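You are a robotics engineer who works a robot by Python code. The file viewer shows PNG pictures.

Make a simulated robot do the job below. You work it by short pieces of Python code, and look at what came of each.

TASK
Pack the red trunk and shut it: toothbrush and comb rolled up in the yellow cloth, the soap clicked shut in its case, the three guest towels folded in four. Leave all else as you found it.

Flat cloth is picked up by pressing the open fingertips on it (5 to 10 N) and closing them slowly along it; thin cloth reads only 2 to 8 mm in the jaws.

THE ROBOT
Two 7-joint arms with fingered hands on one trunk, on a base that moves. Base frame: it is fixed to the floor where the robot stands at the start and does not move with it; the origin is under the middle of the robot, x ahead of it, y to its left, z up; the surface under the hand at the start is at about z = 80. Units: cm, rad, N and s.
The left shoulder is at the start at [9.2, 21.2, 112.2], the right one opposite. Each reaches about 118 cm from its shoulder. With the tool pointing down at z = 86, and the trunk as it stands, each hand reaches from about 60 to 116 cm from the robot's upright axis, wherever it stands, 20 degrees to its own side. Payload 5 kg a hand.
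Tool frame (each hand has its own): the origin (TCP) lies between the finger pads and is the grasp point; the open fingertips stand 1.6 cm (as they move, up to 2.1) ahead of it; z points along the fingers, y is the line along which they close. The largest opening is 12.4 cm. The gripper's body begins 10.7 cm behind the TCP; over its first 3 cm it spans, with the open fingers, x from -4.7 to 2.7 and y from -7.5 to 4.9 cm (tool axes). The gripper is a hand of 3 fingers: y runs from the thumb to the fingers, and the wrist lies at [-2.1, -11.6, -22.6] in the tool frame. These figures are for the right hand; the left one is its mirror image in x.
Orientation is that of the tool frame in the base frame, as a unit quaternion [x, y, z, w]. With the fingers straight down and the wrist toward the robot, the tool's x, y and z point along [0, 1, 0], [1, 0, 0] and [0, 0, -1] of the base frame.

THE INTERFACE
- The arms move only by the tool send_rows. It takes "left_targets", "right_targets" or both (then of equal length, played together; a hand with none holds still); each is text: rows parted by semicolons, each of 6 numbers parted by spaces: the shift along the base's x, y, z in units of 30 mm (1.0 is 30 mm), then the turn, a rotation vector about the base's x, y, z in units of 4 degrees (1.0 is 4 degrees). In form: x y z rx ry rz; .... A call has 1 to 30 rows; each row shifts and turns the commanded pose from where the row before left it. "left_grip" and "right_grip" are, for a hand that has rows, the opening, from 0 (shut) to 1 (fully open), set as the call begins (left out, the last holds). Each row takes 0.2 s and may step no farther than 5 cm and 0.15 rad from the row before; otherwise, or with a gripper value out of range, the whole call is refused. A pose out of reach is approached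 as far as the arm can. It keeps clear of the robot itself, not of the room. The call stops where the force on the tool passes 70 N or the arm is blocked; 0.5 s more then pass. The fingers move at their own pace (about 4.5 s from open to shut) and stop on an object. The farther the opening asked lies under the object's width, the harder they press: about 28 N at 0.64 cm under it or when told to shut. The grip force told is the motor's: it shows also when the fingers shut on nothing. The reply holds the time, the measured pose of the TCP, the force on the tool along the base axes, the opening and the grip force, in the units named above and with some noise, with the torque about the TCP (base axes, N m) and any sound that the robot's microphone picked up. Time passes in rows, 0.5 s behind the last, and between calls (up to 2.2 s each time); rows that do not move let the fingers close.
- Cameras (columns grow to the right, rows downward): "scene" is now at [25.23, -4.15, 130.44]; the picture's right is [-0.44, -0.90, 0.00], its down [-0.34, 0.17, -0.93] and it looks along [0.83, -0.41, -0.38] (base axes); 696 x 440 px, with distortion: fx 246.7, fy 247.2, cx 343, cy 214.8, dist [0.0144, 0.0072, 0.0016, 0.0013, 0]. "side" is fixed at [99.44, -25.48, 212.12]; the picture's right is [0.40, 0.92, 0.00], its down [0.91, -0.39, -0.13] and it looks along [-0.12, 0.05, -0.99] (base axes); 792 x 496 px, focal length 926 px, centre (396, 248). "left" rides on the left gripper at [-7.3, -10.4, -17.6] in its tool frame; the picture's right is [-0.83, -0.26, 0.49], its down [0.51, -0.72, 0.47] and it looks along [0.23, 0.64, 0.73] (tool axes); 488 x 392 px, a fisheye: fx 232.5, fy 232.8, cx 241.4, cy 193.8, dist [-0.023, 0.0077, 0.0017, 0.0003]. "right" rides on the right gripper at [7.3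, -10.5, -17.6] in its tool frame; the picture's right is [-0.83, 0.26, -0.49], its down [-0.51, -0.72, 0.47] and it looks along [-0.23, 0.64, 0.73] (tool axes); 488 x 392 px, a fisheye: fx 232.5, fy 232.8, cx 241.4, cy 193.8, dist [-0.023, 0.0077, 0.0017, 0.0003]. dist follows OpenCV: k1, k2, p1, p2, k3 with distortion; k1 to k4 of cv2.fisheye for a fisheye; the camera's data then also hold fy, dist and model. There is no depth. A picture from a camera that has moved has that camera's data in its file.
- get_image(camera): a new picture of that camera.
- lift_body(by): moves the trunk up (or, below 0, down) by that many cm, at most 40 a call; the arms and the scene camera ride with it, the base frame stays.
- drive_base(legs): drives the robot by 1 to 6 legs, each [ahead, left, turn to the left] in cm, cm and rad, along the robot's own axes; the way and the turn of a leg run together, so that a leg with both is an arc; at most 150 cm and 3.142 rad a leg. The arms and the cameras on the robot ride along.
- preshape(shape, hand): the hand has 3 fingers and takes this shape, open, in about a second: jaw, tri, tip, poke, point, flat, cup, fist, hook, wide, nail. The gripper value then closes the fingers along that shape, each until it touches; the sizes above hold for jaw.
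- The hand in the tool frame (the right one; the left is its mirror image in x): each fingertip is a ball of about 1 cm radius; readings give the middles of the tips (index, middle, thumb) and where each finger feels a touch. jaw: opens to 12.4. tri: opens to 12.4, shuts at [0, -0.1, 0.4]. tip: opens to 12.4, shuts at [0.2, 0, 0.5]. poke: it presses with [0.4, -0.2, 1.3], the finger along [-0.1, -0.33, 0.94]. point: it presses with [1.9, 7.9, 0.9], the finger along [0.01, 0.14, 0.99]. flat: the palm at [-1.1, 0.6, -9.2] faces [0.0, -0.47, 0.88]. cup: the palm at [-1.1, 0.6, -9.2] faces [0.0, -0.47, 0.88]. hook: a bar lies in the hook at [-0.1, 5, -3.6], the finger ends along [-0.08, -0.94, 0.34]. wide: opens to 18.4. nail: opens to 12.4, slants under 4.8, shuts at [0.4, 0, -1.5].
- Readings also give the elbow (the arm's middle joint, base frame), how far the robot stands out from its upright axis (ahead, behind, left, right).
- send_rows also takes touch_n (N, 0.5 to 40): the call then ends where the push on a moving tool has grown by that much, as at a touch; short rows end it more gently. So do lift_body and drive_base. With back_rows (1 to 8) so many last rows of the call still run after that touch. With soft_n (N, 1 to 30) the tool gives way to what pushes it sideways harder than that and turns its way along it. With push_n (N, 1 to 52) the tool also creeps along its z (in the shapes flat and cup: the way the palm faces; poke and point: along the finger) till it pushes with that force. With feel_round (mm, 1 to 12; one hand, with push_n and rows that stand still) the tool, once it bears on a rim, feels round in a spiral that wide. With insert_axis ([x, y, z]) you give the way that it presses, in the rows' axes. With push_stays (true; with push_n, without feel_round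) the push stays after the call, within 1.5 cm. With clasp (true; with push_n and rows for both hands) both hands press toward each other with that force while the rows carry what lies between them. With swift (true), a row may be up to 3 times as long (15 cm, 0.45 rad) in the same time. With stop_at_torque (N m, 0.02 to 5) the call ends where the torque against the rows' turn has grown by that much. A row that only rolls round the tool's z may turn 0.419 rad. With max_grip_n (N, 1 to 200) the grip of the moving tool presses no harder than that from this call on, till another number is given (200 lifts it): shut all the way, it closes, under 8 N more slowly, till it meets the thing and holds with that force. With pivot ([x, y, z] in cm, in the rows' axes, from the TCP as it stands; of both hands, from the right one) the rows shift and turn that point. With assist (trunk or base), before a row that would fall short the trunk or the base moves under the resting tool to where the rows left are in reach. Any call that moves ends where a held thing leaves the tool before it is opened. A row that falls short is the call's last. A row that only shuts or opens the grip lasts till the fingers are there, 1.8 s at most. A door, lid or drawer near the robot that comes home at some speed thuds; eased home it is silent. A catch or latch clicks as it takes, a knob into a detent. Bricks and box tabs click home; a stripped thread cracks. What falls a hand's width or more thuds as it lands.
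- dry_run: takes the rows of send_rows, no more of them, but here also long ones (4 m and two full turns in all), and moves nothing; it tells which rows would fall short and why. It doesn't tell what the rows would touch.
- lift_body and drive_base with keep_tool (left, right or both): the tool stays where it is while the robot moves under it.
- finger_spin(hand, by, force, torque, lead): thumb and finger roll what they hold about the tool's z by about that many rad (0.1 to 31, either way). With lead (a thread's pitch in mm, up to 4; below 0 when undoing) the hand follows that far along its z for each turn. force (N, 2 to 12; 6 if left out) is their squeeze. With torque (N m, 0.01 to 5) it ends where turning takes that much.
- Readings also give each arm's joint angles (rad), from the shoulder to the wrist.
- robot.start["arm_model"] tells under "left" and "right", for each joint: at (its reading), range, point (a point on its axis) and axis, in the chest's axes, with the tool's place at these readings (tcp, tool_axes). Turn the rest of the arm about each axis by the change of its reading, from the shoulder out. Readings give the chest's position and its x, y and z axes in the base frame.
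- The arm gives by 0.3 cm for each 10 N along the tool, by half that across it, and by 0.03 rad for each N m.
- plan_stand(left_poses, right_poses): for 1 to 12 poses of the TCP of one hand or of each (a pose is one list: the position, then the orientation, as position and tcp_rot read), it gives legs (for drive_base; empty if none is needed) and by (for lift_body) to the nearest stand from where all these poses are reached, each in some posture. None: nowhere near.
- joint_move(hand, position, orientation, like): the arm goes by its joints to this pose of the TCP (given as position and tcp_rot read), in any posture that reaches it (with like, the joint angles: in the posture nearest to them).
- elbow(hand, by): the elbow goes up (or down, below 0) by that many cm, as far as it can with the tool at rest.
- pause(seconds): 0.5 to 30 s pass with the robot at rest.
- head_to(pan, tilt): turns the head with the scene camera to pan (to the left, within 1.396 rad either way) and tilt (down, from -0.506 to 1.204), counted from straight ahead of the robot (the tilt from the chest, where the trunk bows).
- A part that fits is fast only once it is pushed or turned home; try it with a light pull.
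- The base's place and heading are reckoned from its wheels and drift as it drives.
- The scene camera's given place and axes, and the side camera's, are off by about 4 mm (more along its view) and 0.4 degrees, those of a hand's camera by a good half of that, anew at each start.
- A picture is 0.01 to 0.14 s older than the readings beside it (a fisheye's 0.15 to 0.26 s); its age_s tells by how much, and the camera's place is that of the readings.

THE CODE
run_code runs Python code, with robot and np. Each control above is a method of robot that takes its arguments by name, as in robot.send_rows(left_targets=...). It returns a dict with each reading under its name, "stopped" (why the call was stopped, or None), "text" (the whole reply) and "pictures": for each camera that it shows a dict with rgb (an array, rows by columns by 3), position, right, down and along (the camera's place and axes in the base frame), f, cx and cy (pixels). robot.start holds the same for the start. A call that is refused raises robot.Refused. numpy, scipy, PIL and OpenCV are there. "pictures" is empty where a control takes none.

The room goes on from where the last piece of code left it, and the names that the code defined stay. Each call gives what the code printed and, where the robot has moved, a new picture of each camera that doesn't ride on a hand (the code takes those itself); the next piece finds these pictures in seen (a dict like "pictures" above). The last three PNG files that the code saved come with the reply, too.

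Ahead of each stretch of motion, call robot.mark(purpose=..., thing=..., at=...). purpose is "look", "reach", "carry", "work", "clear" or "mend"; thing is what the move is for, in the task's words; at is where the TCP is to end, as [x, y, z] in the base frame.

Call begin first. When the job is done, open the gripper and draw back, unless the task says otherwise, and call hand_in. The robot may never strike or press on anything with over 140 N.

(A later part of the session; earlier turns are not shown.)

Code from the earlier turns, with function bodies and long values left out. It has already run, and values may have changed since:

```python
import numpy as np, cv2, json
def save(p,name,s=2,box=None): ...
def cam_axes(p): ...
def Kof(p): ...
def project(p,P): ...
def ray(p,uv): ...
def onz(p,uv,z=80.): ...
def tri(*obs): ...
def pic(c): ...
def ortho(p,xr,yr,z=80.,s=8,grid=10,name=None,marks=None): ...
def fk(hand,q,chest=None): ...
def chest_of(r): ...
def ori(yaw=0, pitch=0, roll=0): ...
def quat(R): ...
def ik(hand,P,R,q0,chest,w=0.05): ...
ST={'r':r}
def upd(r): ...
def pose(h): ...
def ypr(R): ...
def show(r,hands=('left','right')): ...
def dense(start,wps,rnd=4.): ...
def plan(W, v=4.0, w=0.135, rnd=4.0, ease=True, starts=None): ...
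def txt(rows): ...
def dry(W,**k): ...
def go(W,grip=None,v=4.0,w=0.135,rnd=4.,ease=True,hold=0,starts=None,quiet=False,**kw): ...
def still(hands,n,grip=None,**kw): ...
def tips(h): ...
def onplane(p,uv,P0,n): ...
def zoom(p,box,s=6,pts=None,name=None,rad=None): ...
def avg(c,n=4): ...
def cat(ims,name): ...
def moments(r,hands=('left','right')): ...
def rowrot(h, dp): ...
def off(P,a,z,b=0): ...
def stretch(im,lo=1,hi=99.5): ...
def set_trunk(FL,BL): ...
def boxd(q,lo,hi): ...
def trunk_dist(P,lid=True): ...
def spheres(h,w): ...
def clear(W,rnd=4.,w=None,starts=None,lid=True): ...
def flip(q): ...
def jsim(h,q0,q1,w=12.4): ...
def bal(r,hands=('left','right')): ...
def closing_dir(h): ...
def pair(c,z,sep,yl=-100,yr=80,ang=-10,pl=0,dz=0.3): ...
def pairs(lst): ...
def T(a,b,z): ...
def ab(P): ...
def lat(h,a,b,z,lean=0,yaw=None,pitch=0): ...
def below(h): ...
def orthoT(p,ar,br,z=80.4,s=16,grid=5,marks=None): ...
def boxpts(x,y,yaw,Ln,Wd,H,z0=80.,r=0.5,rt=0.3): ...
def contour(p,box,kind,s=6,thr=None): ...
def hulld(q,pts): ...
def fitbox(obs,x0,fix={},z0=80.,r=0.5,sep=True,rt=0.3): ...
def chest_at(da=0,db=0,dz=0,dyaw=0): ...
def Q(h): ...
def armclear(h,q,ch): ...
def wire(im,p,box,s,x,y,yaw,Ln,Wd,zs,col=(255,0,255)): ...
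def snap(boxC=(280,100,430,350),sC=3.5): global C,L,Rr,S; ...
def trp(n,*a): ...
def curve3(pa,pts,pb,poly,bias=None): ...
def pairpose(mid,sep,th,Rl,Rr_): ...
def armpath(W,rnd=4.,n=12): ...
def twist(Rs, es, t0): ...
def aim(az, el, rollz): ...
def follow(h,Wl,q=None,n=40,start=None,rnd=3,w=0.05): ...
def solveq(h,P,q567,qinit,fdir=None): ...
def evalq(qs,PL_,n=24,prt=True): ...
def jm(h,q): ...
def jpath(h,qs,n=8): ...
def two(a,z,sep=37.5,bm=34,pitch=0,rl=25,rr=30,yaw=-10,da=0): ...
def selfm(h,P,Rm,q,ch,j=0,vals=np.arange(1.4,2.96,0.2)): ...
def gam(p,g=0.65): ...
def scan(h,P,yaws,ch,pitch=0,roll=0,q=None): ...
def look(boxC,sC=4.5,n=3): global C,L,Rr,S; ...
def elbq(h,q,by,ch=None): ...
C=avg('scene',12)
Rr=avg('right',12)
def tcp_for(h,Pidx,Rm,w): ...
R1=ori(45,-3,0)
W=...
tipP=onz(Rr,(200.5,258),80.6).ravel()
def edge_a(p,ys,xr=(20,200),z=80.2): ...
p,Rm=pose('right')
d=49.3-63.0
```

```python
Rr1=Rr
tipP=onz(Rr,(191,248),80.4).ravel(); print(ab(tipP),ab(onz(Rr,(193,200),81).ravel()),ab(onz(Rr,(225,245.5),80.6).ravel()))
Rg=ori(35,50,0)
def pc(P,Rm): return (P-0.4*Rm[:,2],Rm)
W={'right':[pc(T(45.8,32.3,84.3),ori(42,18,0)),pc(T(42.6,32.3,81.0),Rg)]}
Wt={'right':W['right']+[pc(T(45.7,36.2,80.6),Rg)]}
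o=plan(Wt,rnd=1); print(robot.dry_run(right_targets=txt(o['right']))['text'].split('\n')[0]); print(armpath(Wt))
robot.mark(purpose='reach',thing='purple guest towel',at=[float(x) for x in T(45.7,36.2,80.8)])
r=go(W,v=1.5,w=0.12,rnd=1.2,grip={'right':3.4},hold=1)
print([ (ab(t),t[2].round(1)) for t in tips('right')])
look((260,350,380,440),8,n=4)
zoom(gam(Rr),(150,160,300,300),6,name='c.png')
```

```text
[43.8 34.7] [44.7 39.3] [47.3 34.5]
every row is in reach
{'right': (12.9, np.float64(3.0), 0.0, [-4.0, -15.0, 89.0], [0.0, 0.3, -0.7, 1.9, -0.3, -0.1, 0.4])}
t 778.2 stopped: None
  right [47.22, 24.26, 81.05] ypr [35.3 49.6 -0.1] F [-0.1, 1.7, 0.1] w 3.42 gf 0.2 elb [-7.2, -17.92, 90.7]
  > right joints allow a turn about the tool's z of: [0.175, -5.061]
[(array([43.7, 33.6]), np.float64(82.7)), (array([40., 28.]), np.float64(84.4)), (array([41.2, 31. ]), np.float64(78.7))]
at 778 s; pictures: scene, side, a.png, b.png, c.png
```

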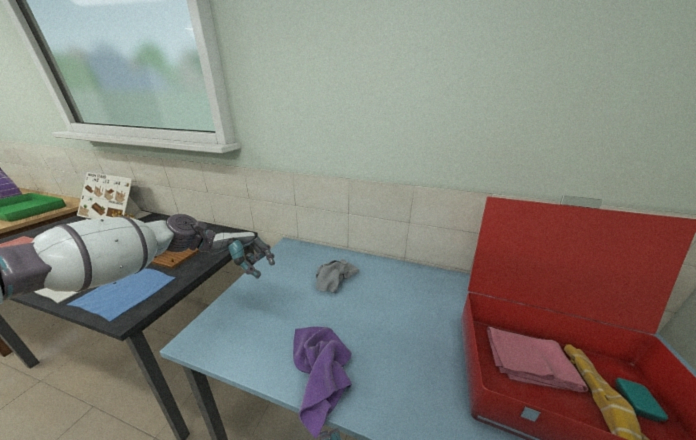

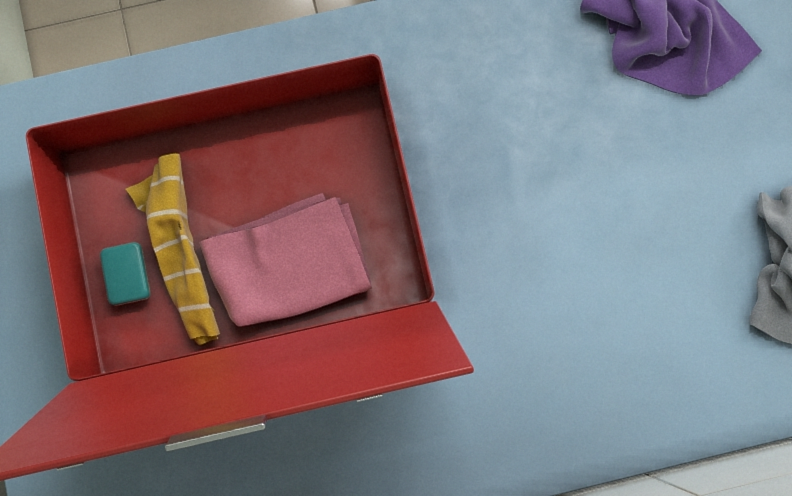

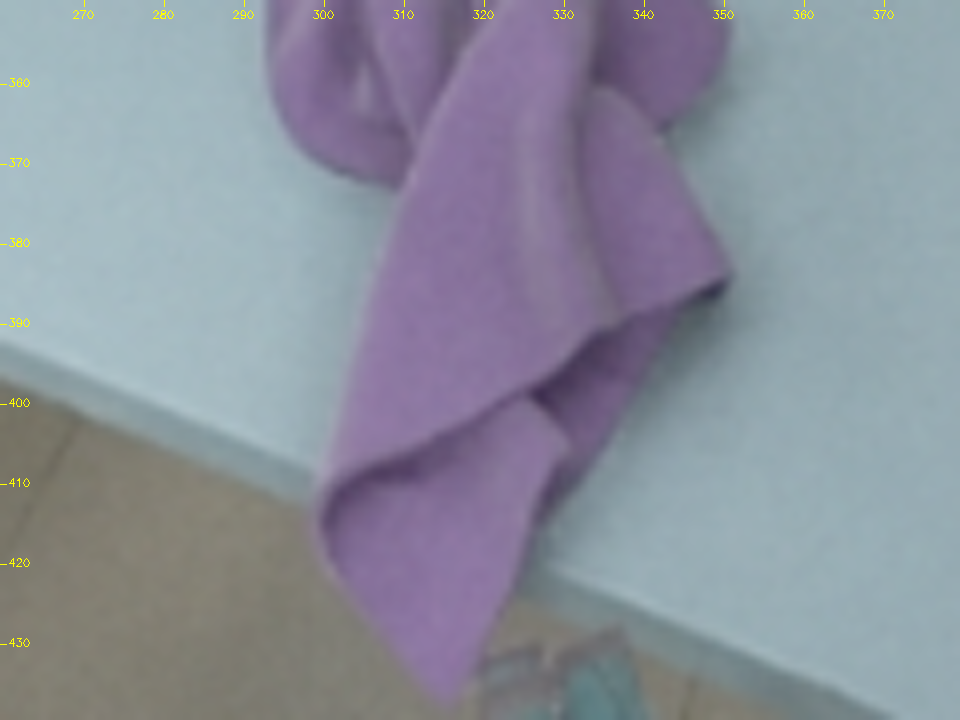

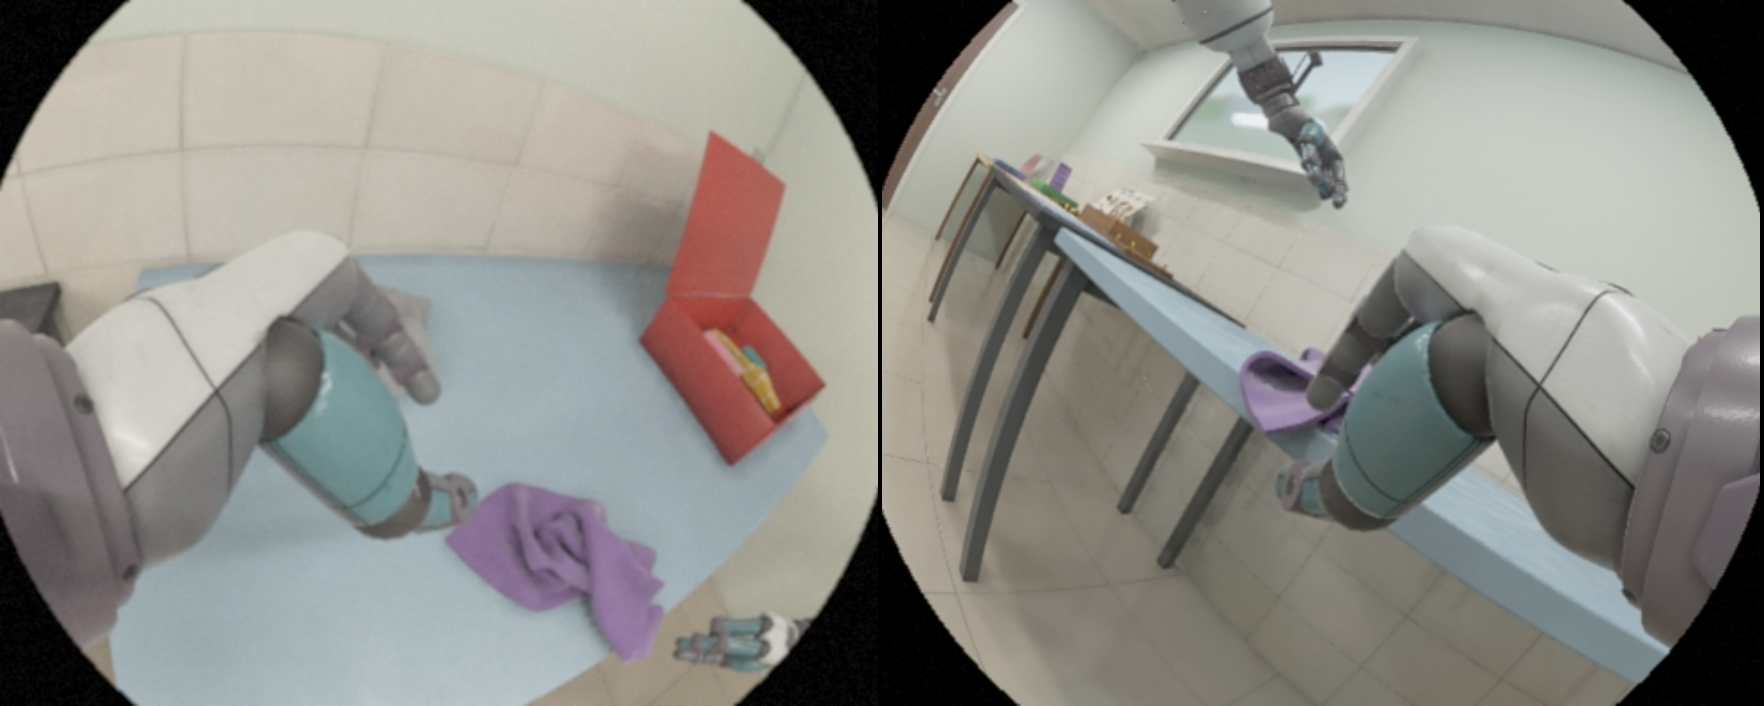

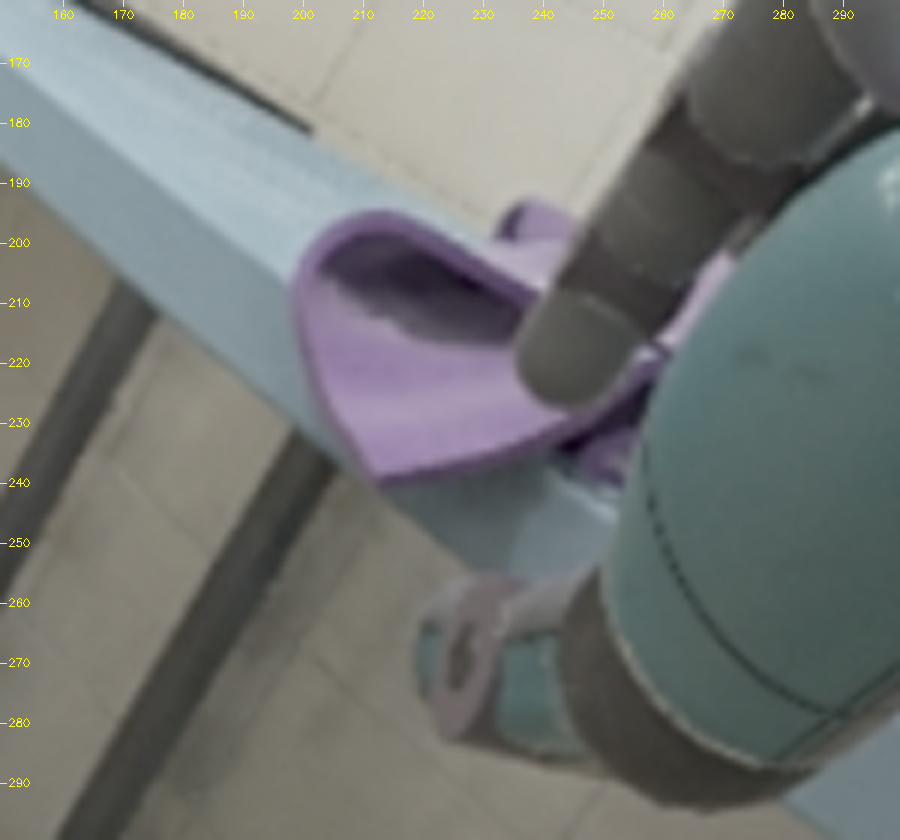

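```python
Pt=trp('tip',(Rr,(212,240.5)),(C,(315.5,438)))
trp('tip old/new',(Rr,(212,240.5)),(Rr1,(191,248)))
Pb=trp('bend',(Rr,(198.5,208)),(C,(299,416)))
Pe=trp('v4',(Rr,(258,218)),(C,(330.5,405.5)))
for uv in ((225,238.5),(240,233)):
    n=np.cross(Pe-Pt,[0,0,1]); d=ray(Rr,uv)[0]; X=Rr['position']+d*((Pt-Rr['position'])@n)/(d@n); print(ab(X),X[2].round(1))
```

```text
tip [44.  36.3] 78.8 [0.13 0.13]
tip old/new [44.1 35.5] 78.9 [0.58 0.58]
bend [46.1 41.9] 80.4 [0.13 0.13]
v4 [49.3 34.9] 83.3 [0.44 0.44]
[45.7 35.9] 79.5
[47.3 35.4] 80.8
at 778 s; pictures: none, as the robot has not moved
```

```python
W={'right':[pc(T(44.8,35.4,79.2),Rg),pc(T(46.1,37.5,79.8),Rg)]}
r=go(W,v=0.9,rnd=0.8)
Ra=pic('right')
r=still(('right',),8,grip={'right':0},max_grip_n=20)
look((260,350,380,440),8,n=4)
zoom(gam(Ra),(170,180,300,300),6,name='b.png')
zoom(gam(Rr),(170,180,300,300),6,name='c.png')
```

```text
t 780.8 stopped: None
  right [51.68, 28.73, 80.0] ypr [35.1 49.8  0. ] F [-0.1, 1.7, 0.2] w 3.42 gf 0.2 elb [-2.79, -13.49, 88.89]
  > right joints allow a turn about the tool's z of: [0.175, -2.443]
t 784.4 stopped: None
  right [51.66, 28.71, 80.03] ypr [35.1 49.8  0. ] F [0.1, 1.9, 0.2] w 0.0 gf 20.1 elb [-2.79, -13.49, 88.89]
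  > left_mean force: [-0.67, -0.09, 0.16]
  > right_mean force: [-0.18, 1.95, 0.2]
  > right joints allow a turn about the tool's z of: [0.175, -2.443]
at 785 s; pictures: scene, side, a.png, b.png, c.png
```

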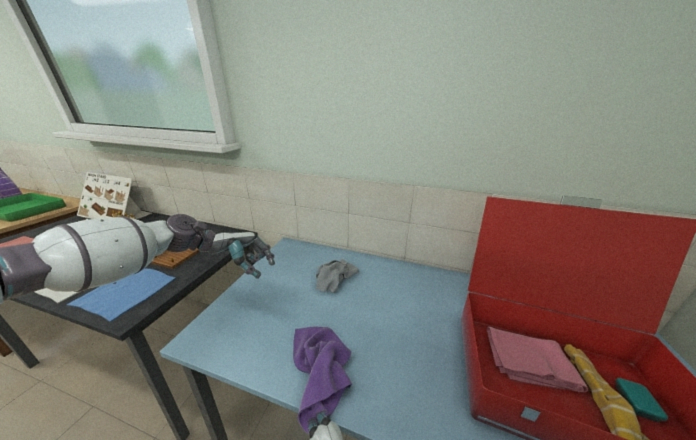

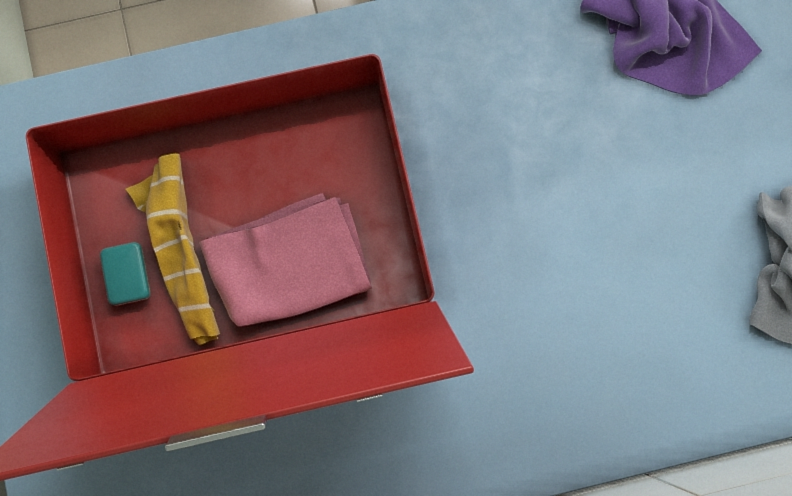

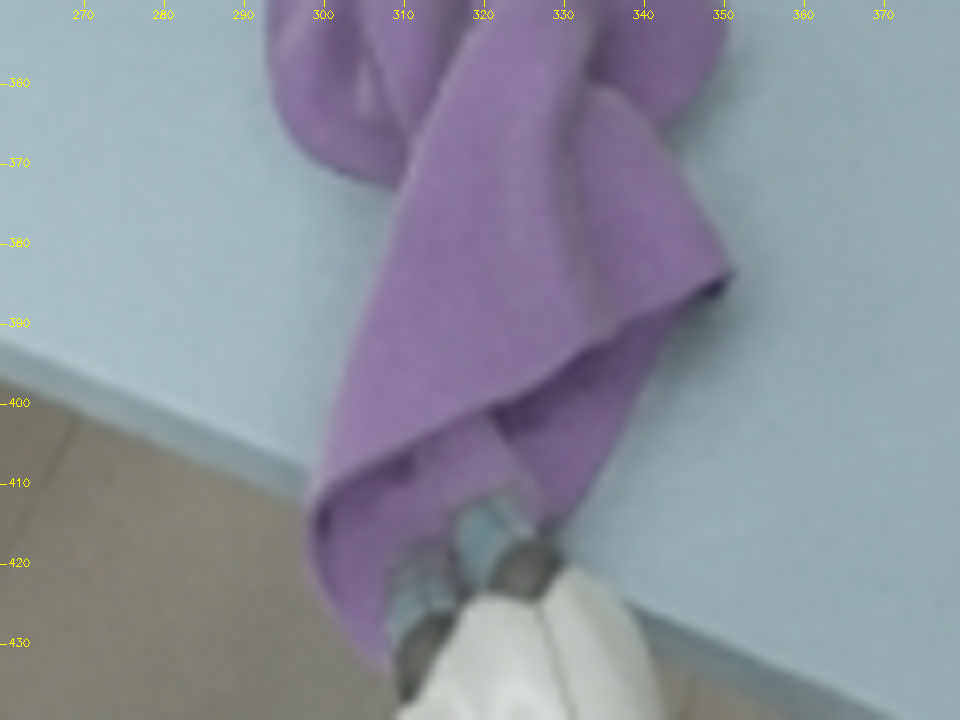

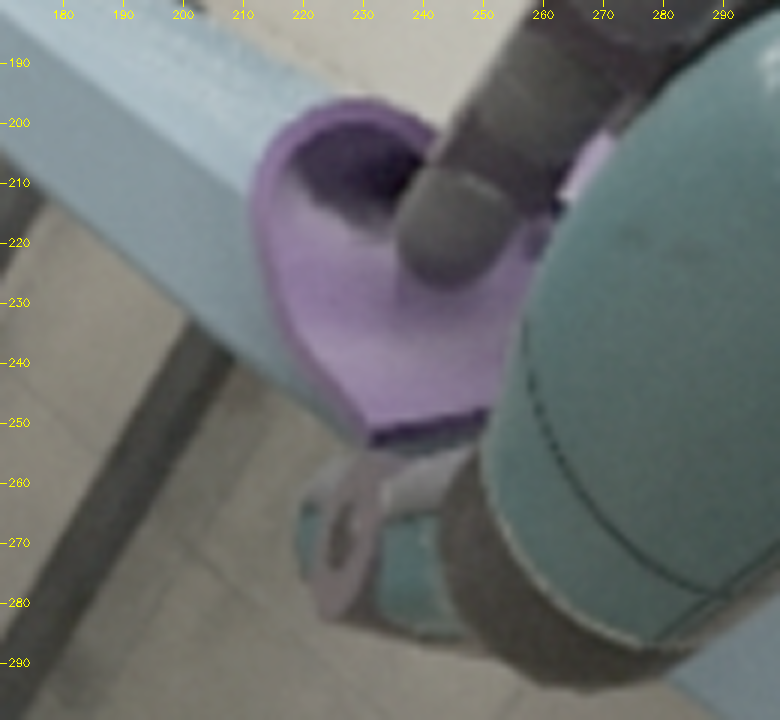

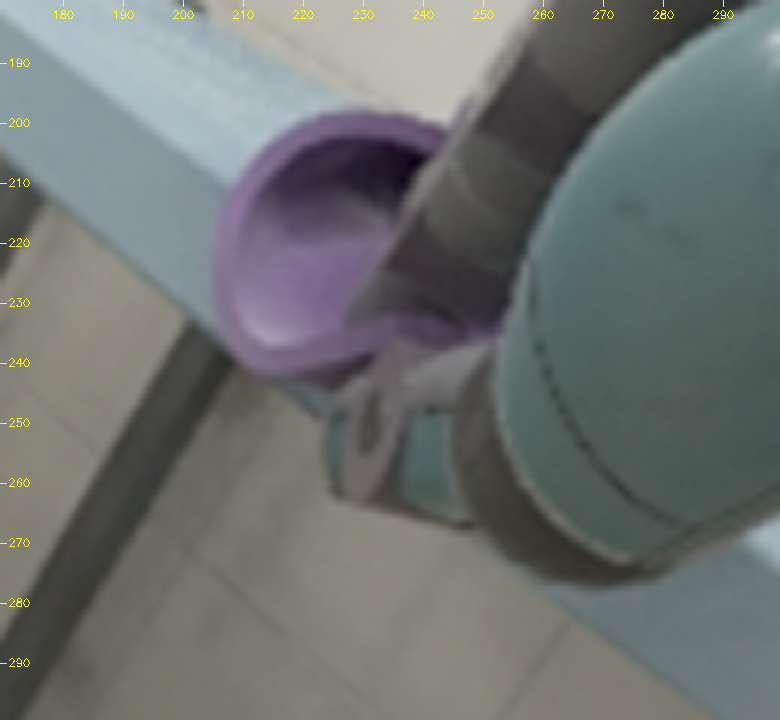

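```python
W={'right':[(T(48,37,90),ori(35,15,0)),(T(52,36,104),ori(35,-8,0)),(T(60,34,122),ori(55,-8,0)),(T(66,32,137),ori(105,-3,0))]}
d=dry(W,v=3.2,w=0.1); print(follow('right',W['right'],n=5).round(1))
if 'every row' in d['text']:
    robot.mark(purpose='carry',thing='purple guest towel',at=[float(x) for x in W['right'][-1][0]])
    r=go(W,v=3.2,w=0.1)
    show(robot.pause(seconds=2),('right',))
    look((290,160,430,370),5)
```

```text
28 rows: every row is in reach
right fingertips at the last pose, as now bent (base frame): [[70.0, 20.7, 136.4], [71.8, 20.5, 144.1], [70.9, 18.8, 136.7]]
[[  0.    0.    0.2  -0.8   1.9  -0.4  -0.1   0.4   0.   -2.9 -13.5  88.9]
 [  1.    0.4   0.2  -0.8   2.1   0.1  -1.2   0.2   0.   13.6 -12.4  89.5]
 [  2.    0.8  -0.1  -0.7   2.    0.3  -1.9   0.2   0.   31.4  -4.3  97. ]
 [  3.    1.2  -0.   -0.6   1.8   0.9  -2.    0.    0.   44.9  -8.  112.1]
 [  4.    1.6  -0.   -0.6   1.3   1.5  -2.   -0.7   0.   50.7 -10.1 129.6]]
t 793.9 stopped: None
  right [70.55, 20.01, 137.08] ypr [104.8  -3.   -0.1] F [0.0, 0.7, -0.6] w 0.0 gf 20.5 elb [49.52, -18.4, 138.6]
  > right joints allow a turn about the tool's z of: [4.189, -1.047]
t 796.0 stopped: None
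  right [70.54, 20.01, 137.07] ypr [104.8  -3.    0. ] F [0.2, 0.6, -0.7] w 0.0 gf 19.8 elb [49.52, -18.4, 138.6]
  > left_mean force: [-0.68, 0.26, 0.07]
  > right_mean force: [0.23, 0.63, -0.7]
at 797 s; pictures: scene, side, a.png, b.png
```

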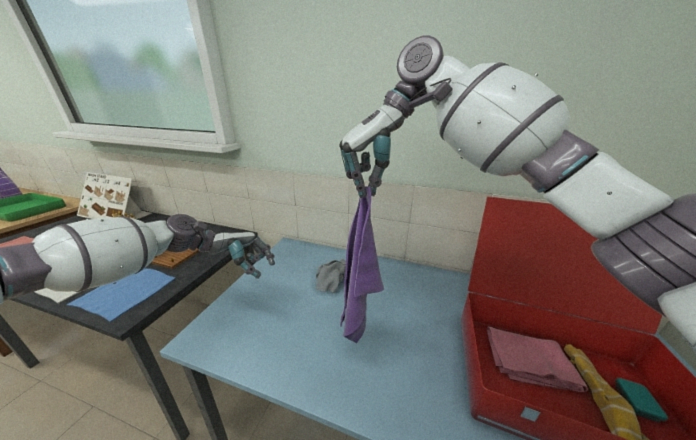

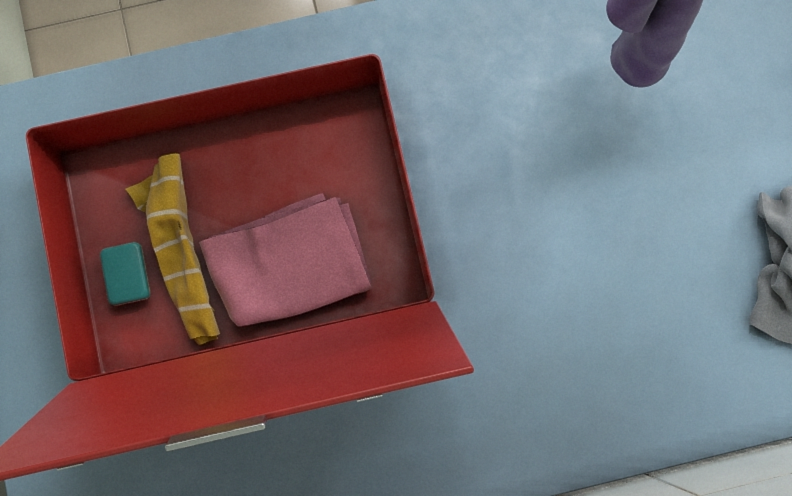

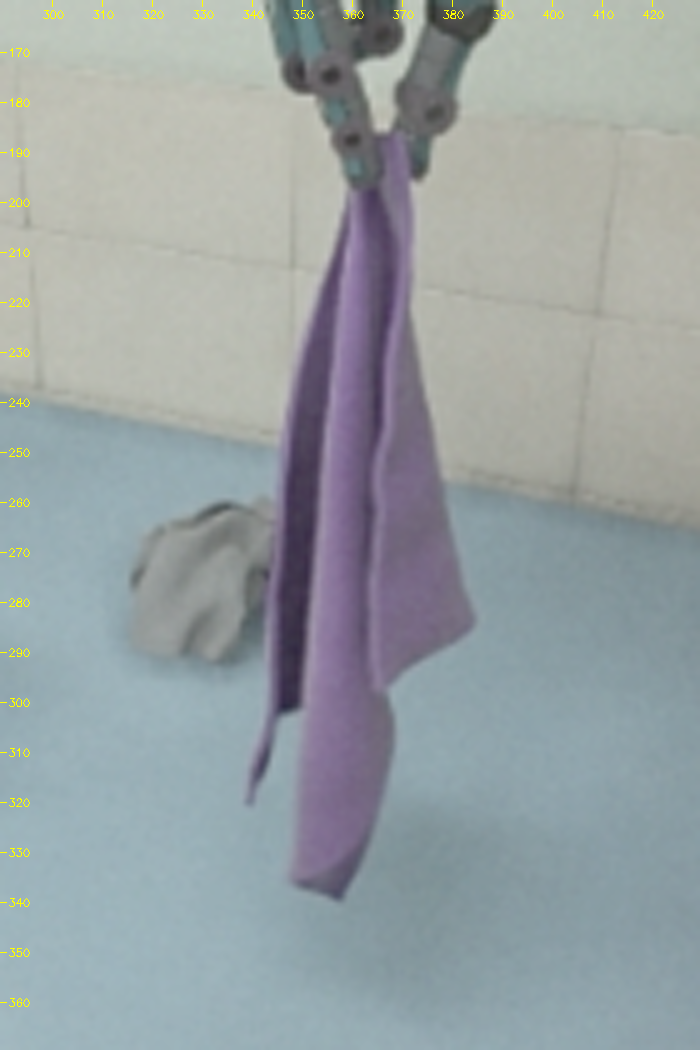

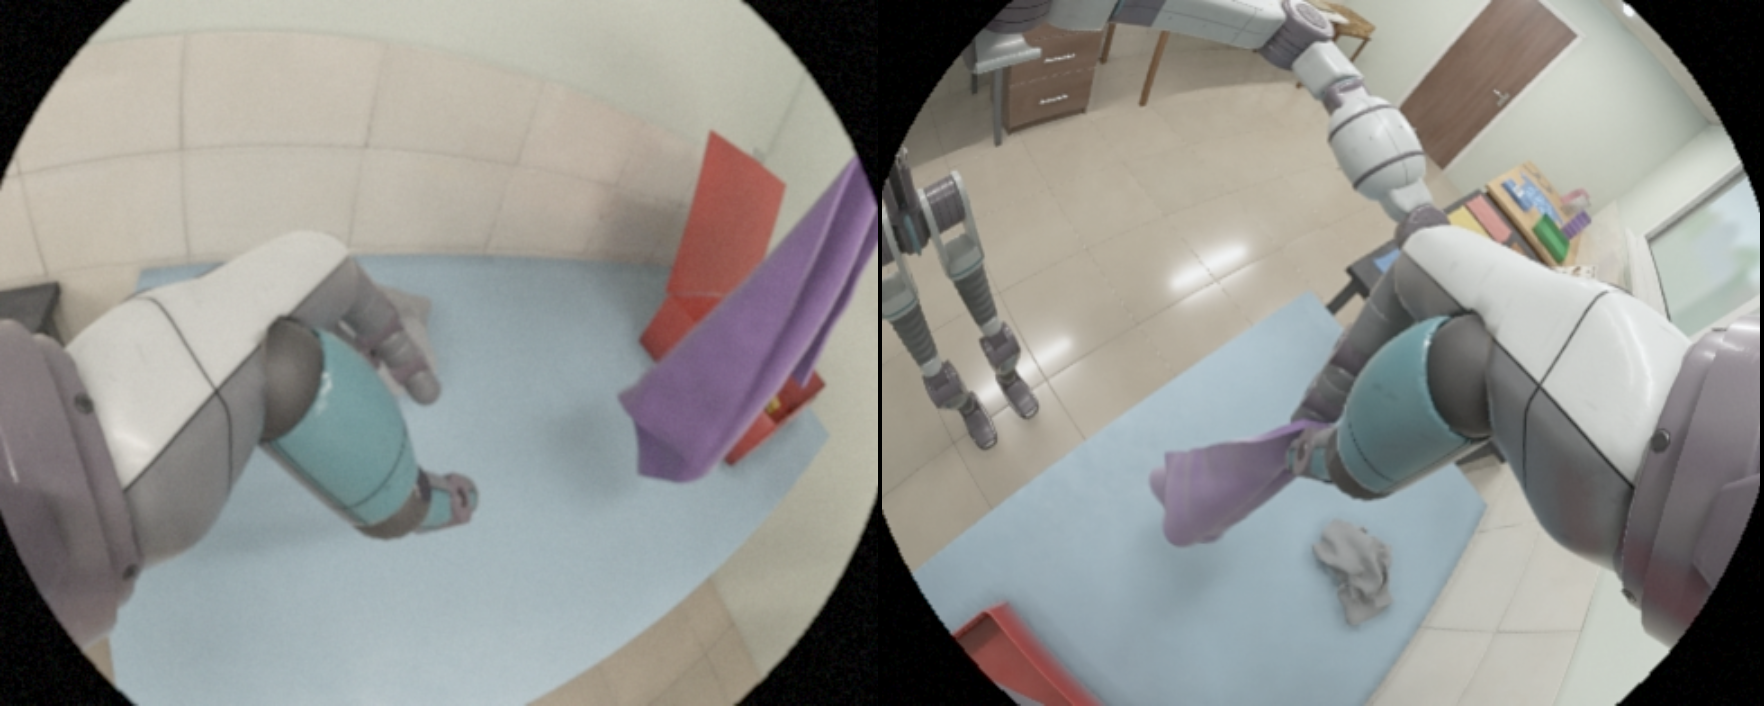

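```python
C=avg('scene',6); L=avg('left',6); S=avg('side',6); Rr=avg('right',6)
zoom(gam(L),(330,80,488,280),5.5,name='b.png'); zoom(gam(C),(325,180,400,350),6.5,name='a.png')
cat([cv2.resize(gam(S)['rgb'][0:100,590:720],None,fx=6,fy=6,interpolation=cv2.INTER_CUBIC),cv2.resize(gam(Rr)['rgb'][220:320,135:265],None,fx=6,fy=6,interpolation=cv2.INTER_CUBIC)],'c.png')
pr=pose('right')[0]
for n,a,b in (('left corner',(339.5,320),(620/1.8,398/1.8)),('front corner',(365.5,297),(805/1.8,388/1.8)),('lowest',(357.5,339),(638/1.8,473/1.8))):
    P=trp(n,(C,a),(L,b)); print('   dist',np.linalg.norm(P-pr).round(1))
```

```text
left corner [70.2 38.2] 94.6 [3.2 3.2]
   dist 43.1
front corner [60.7 29.3] 110.9 [0.48 0.48]
   dist 26.9
lowest [66.2 32.3] 88.4 [0.15 0.15]
   dist 48.7
at 801 s; pictures: b.png, a.png, c.png
```

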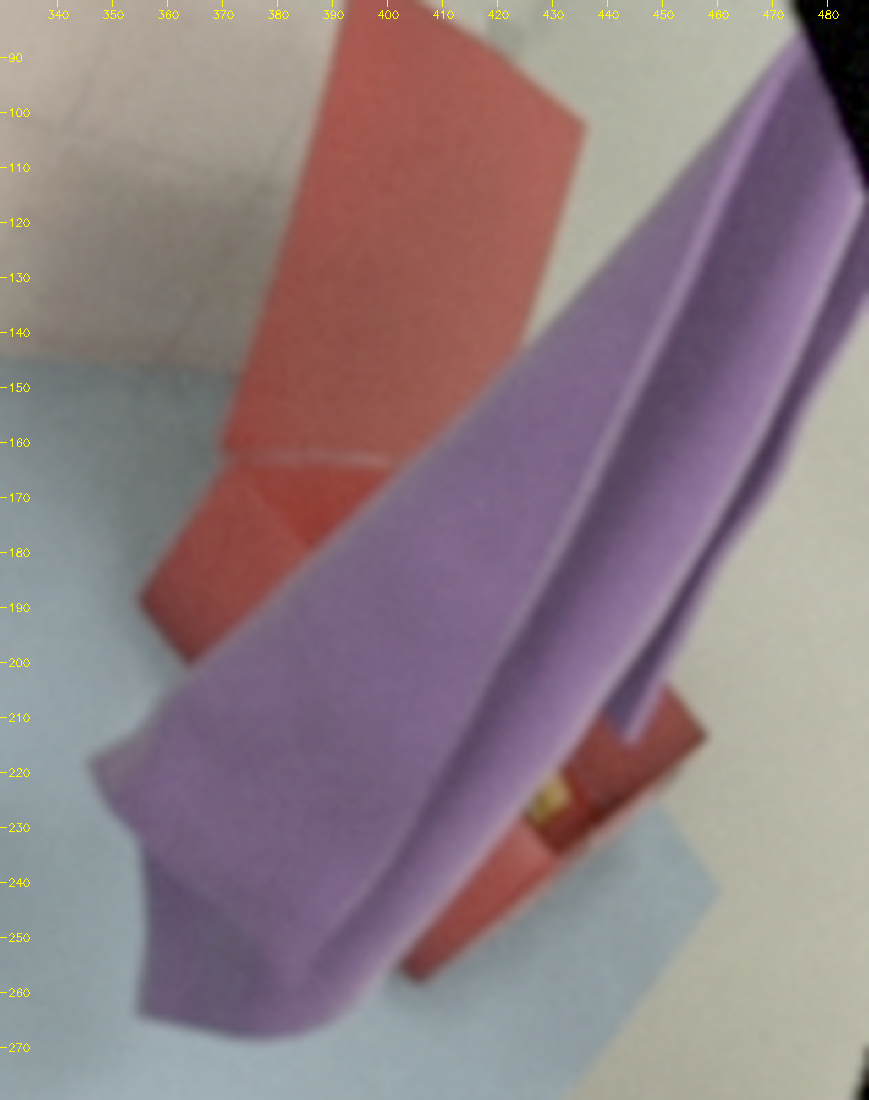

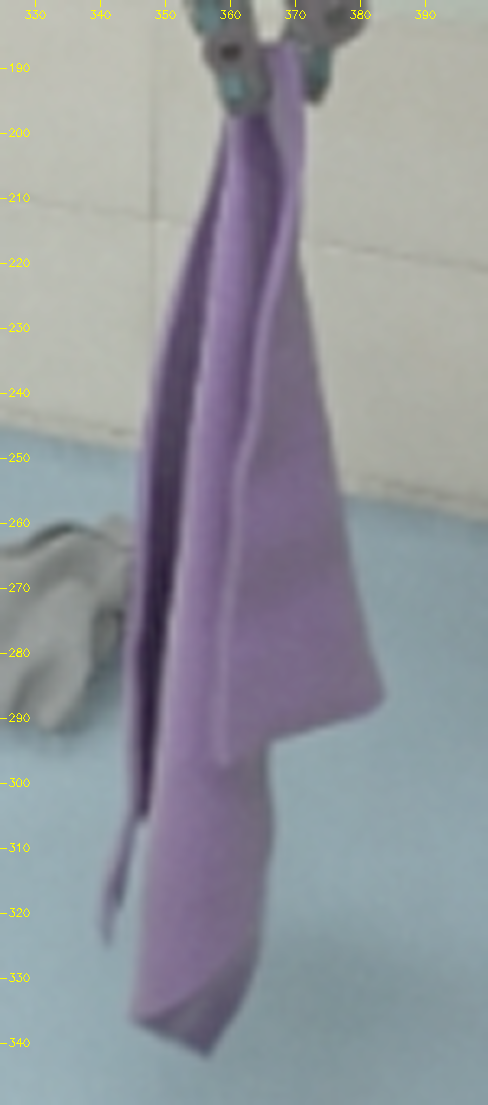

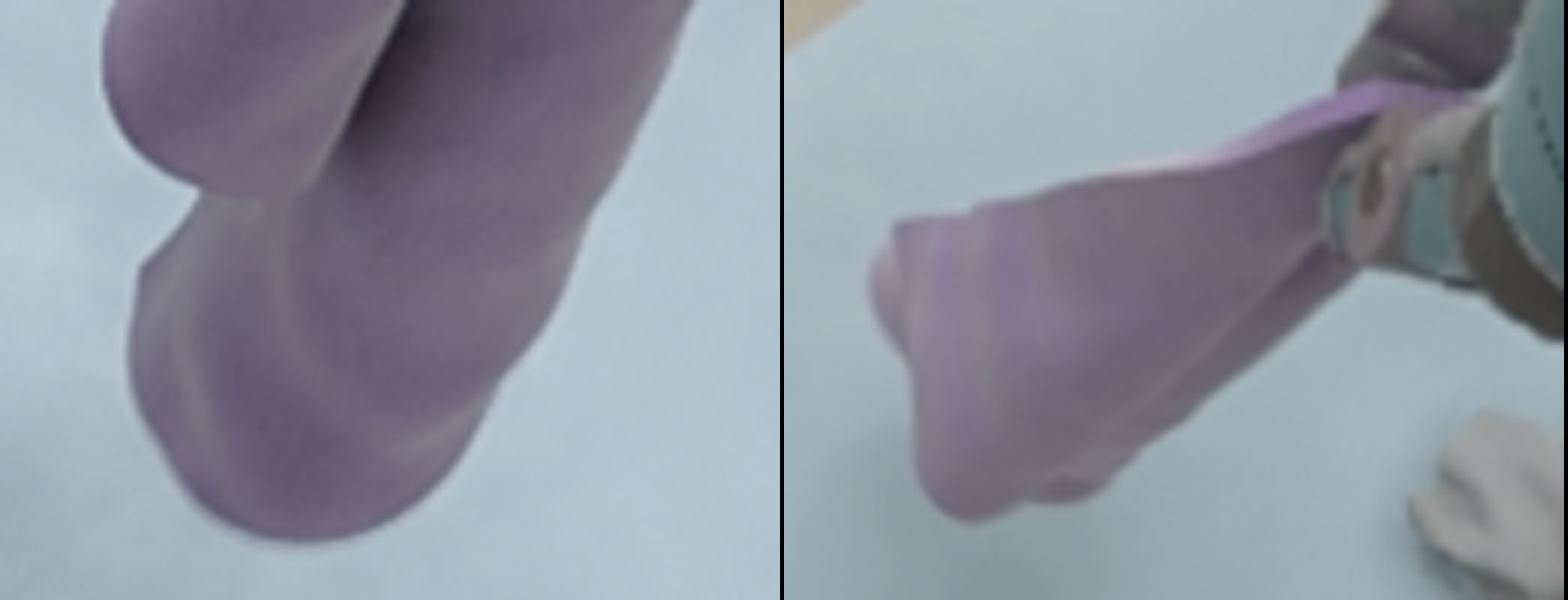

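```python
P=trp('B',(C,(341,325)),(L,(385,255))); print(np.linalg.norm(P-pr))
trp('fold vertex',(C,(346.5,305)),(L,(346,218)))
trp('ridge bottom',(C,(345,337)),(L,(385,267)))
W={'right':[(T(66,31,138.5),ori(100,13,0))],'left':[(T(64,48,100),ori(25,0,-80))]}
d=dry(W,w=0.08,v=2); print(armpath(W)); print(follow('left',W['left'],n=3).round(1))
```

```text
B [62.2 35.8] 98.4 [0.48 0.48]
39.102962746816004
fold vertex [72.2 37.4] 96.3 [1.06 1.06]
ridge bottom [60.6 34.2] 95.9 [0.31 0.31]
14 rows: every row is in reach
left fingertips at the last pose, as now bent (base frame): [[74.5, 37.0, 100.1], [68.5, 41.2, 99.8], [68.4, 34.3, 100.0]]
right fingertips at the last pose, as now bent (base frame): [[69.9, 19.8, 138.1], [72.0, 17.5, 145.4], [70.8, 18.0, 137.9]]
{'right': (35.1, np.float64(1.0), 0.0, [48.0, -22.0, 134.0], [1.7, 0.3, -0.9, 1.4, 2.0, -1.5, -0.7]), 'left': (15.8, np.float64(1.0), 0.0, [14.0, 75.0, 108.0], [0.1, 1.0, -0.3, 2.0, 2.8, 0.1, -0.4])}
[[  0.    1.4   1.3  -1.5   1.5   2.5  -0.8  -0.2   0.   29.2  79.4 131.2]
 [  0.5   0.7   1.4  -0.9   1.8   2.8  -0.2  -0.4   0.   23.2  81.  126.4]
 [  1.    0.1   1.   -0.3   2.    2.6   0.2  -0.2   0.   14.8  75.6 109.3]]
at 803 s; pictures: scene, side
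```

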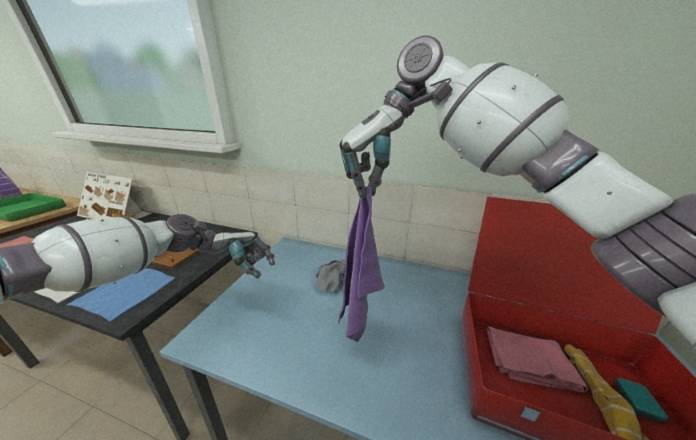

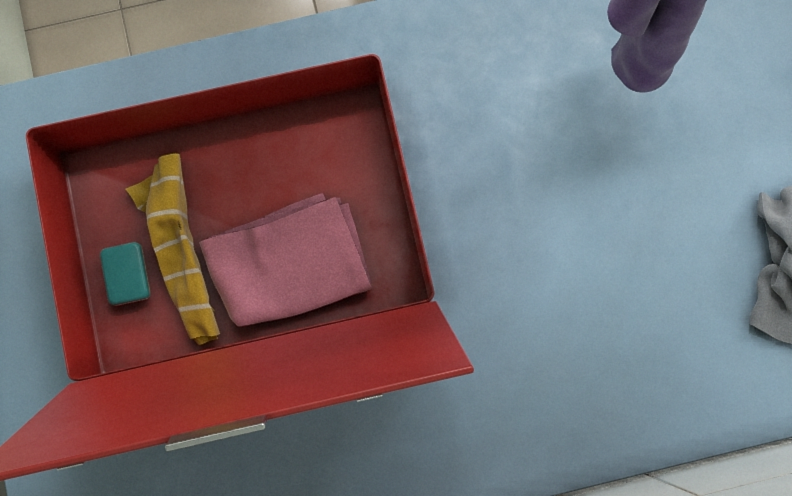

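```python
W={'right':[(T(66,31,139),ori(95,15,0))],'left':[(T(65,49,103),ori(12,0,-68))]}
print(follow('left',W['left'],n=3).round(1))
robot.mark(purpose='reach',thing='purple guest towel',at=[float(x) for x in T(64,37,101)])
r=go(W,w=0.06,v=1.6)
show(robot.pause(seconds=3),('left',)); print(Q('left').round(2))
look((290,170,430,370),5,n=2)
zoom(gam(L),(180,40,400,330),3.5,name='c.png')
```

```text
[[  0.    1.4   1.3  -1.5   1.5   2.5  -0.8  -0.2   0.   29.2  79.4 131.2]
 [  0.5   1.3   1.4  -1.5   1.7   2.7  -0.3  -0.2   0.   25.9  80.7 130.6]
 [  1.    0.6   1.3  -0.8   1.9   2.6   0.   -0.1   0.   22.9  80.5 124.1]]
t 806.1 stopped: None
  right [70.41, 19.02, 139.0] ypr [95.1 14.8 -0.2] F [-0.2, 0.2, -1.2] w 0.0 gf 19.6 elb [47.82, -23.62, 133.2]
  left [72.51, 36.98, 102.99] ypr [ 12.3  -0.1 -67.9] F [-0.8, 0.1, -0.2] w 4.58 gf 0.0 elb [22.8, 80.48, 123.98]
  > left joints allow a turn about the tool's z of: [3.316, 0.0]
  > right joints allow a turn about the tool's z of: [4.014, -1.92]
t 809.1 stopped: None
  left [72.54, 36.99, 103.02] ypr [ 12.3  -0.1 -68. ] F [-0.6, 0.1, 0.0] w 4.58 gf 0.0 elb [22.8, 80.48, 123.98]
  > left_mean force: [-0.66, 0.0, 0.0]
  > right_mean force: [-0.13, 0.16, -0.94]
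[ 0.6   1.33 -0.83  1.94  2.8   0.04 -0.27]
at 810 s; pictures: scene, side, a.png, b.png, c.png
```

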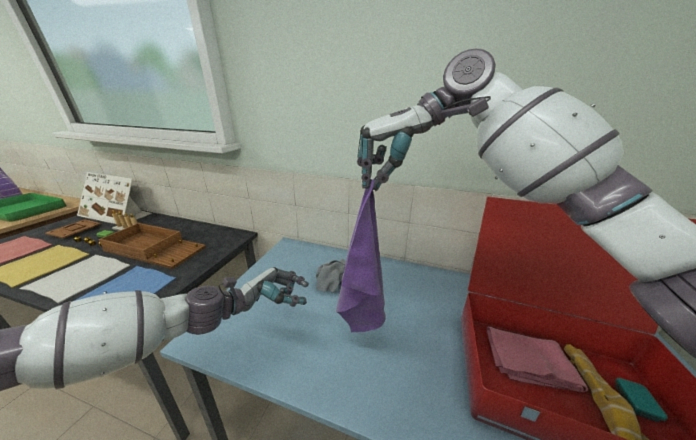

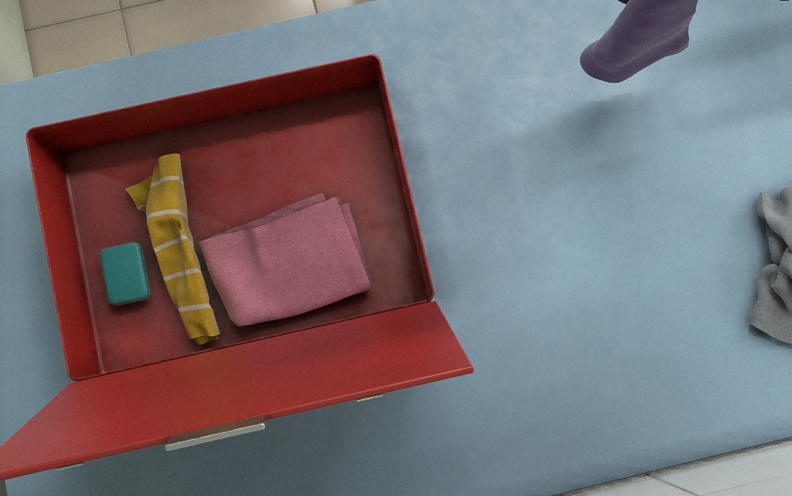

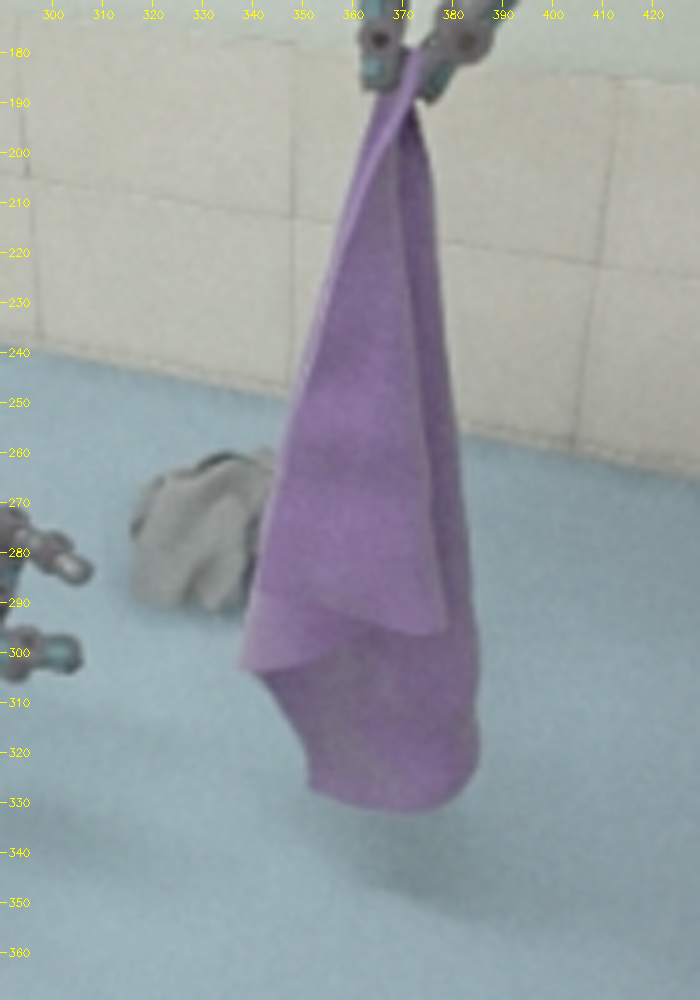

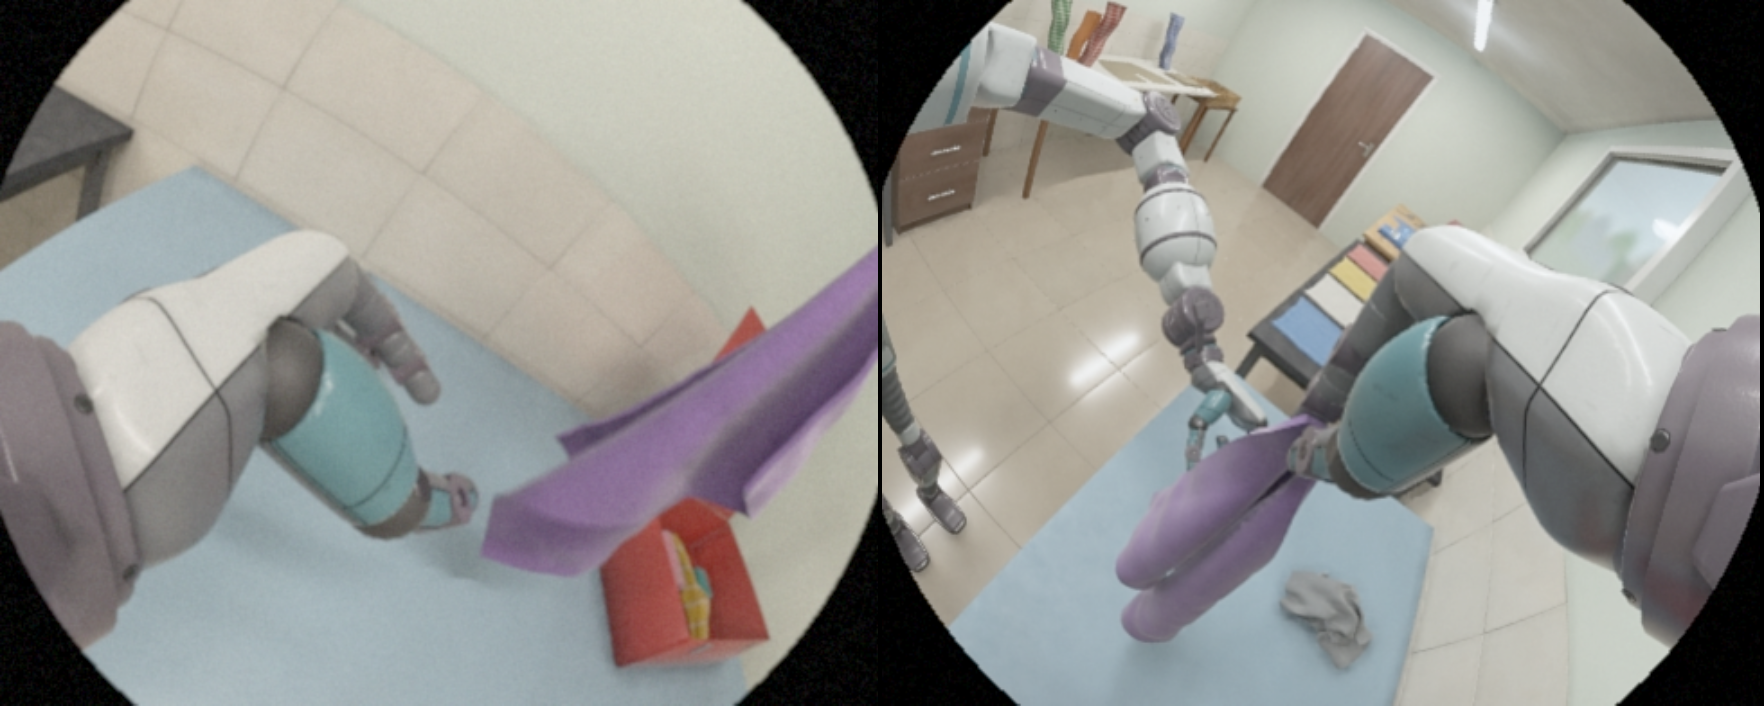

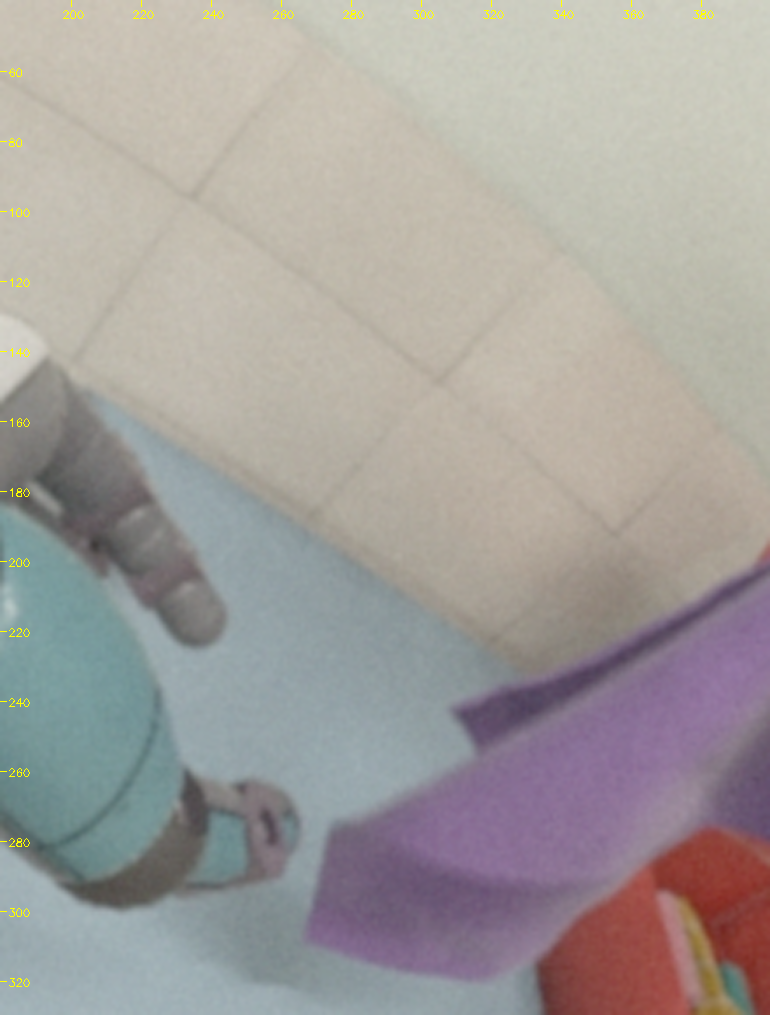

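```python
for k in range(3):
    L=pic('left'); S=pic('side'); C=pic('scene'); Rr=pic('right')
    zoom(gam(L),(255,200,400,330),4,name='t%d.png'%k)
zoom(gam(L),(255,180,440,330),6,name='b.png'); zoom(gam(S),(570,0,720,95),7,name='c.png'); zoom(gam(C),(325,240,395,345),8,name='a.png')
print(ST['r']['time'])
```

```text
809.1
at 813 s; pictures: b.png, c.png, a.png
```

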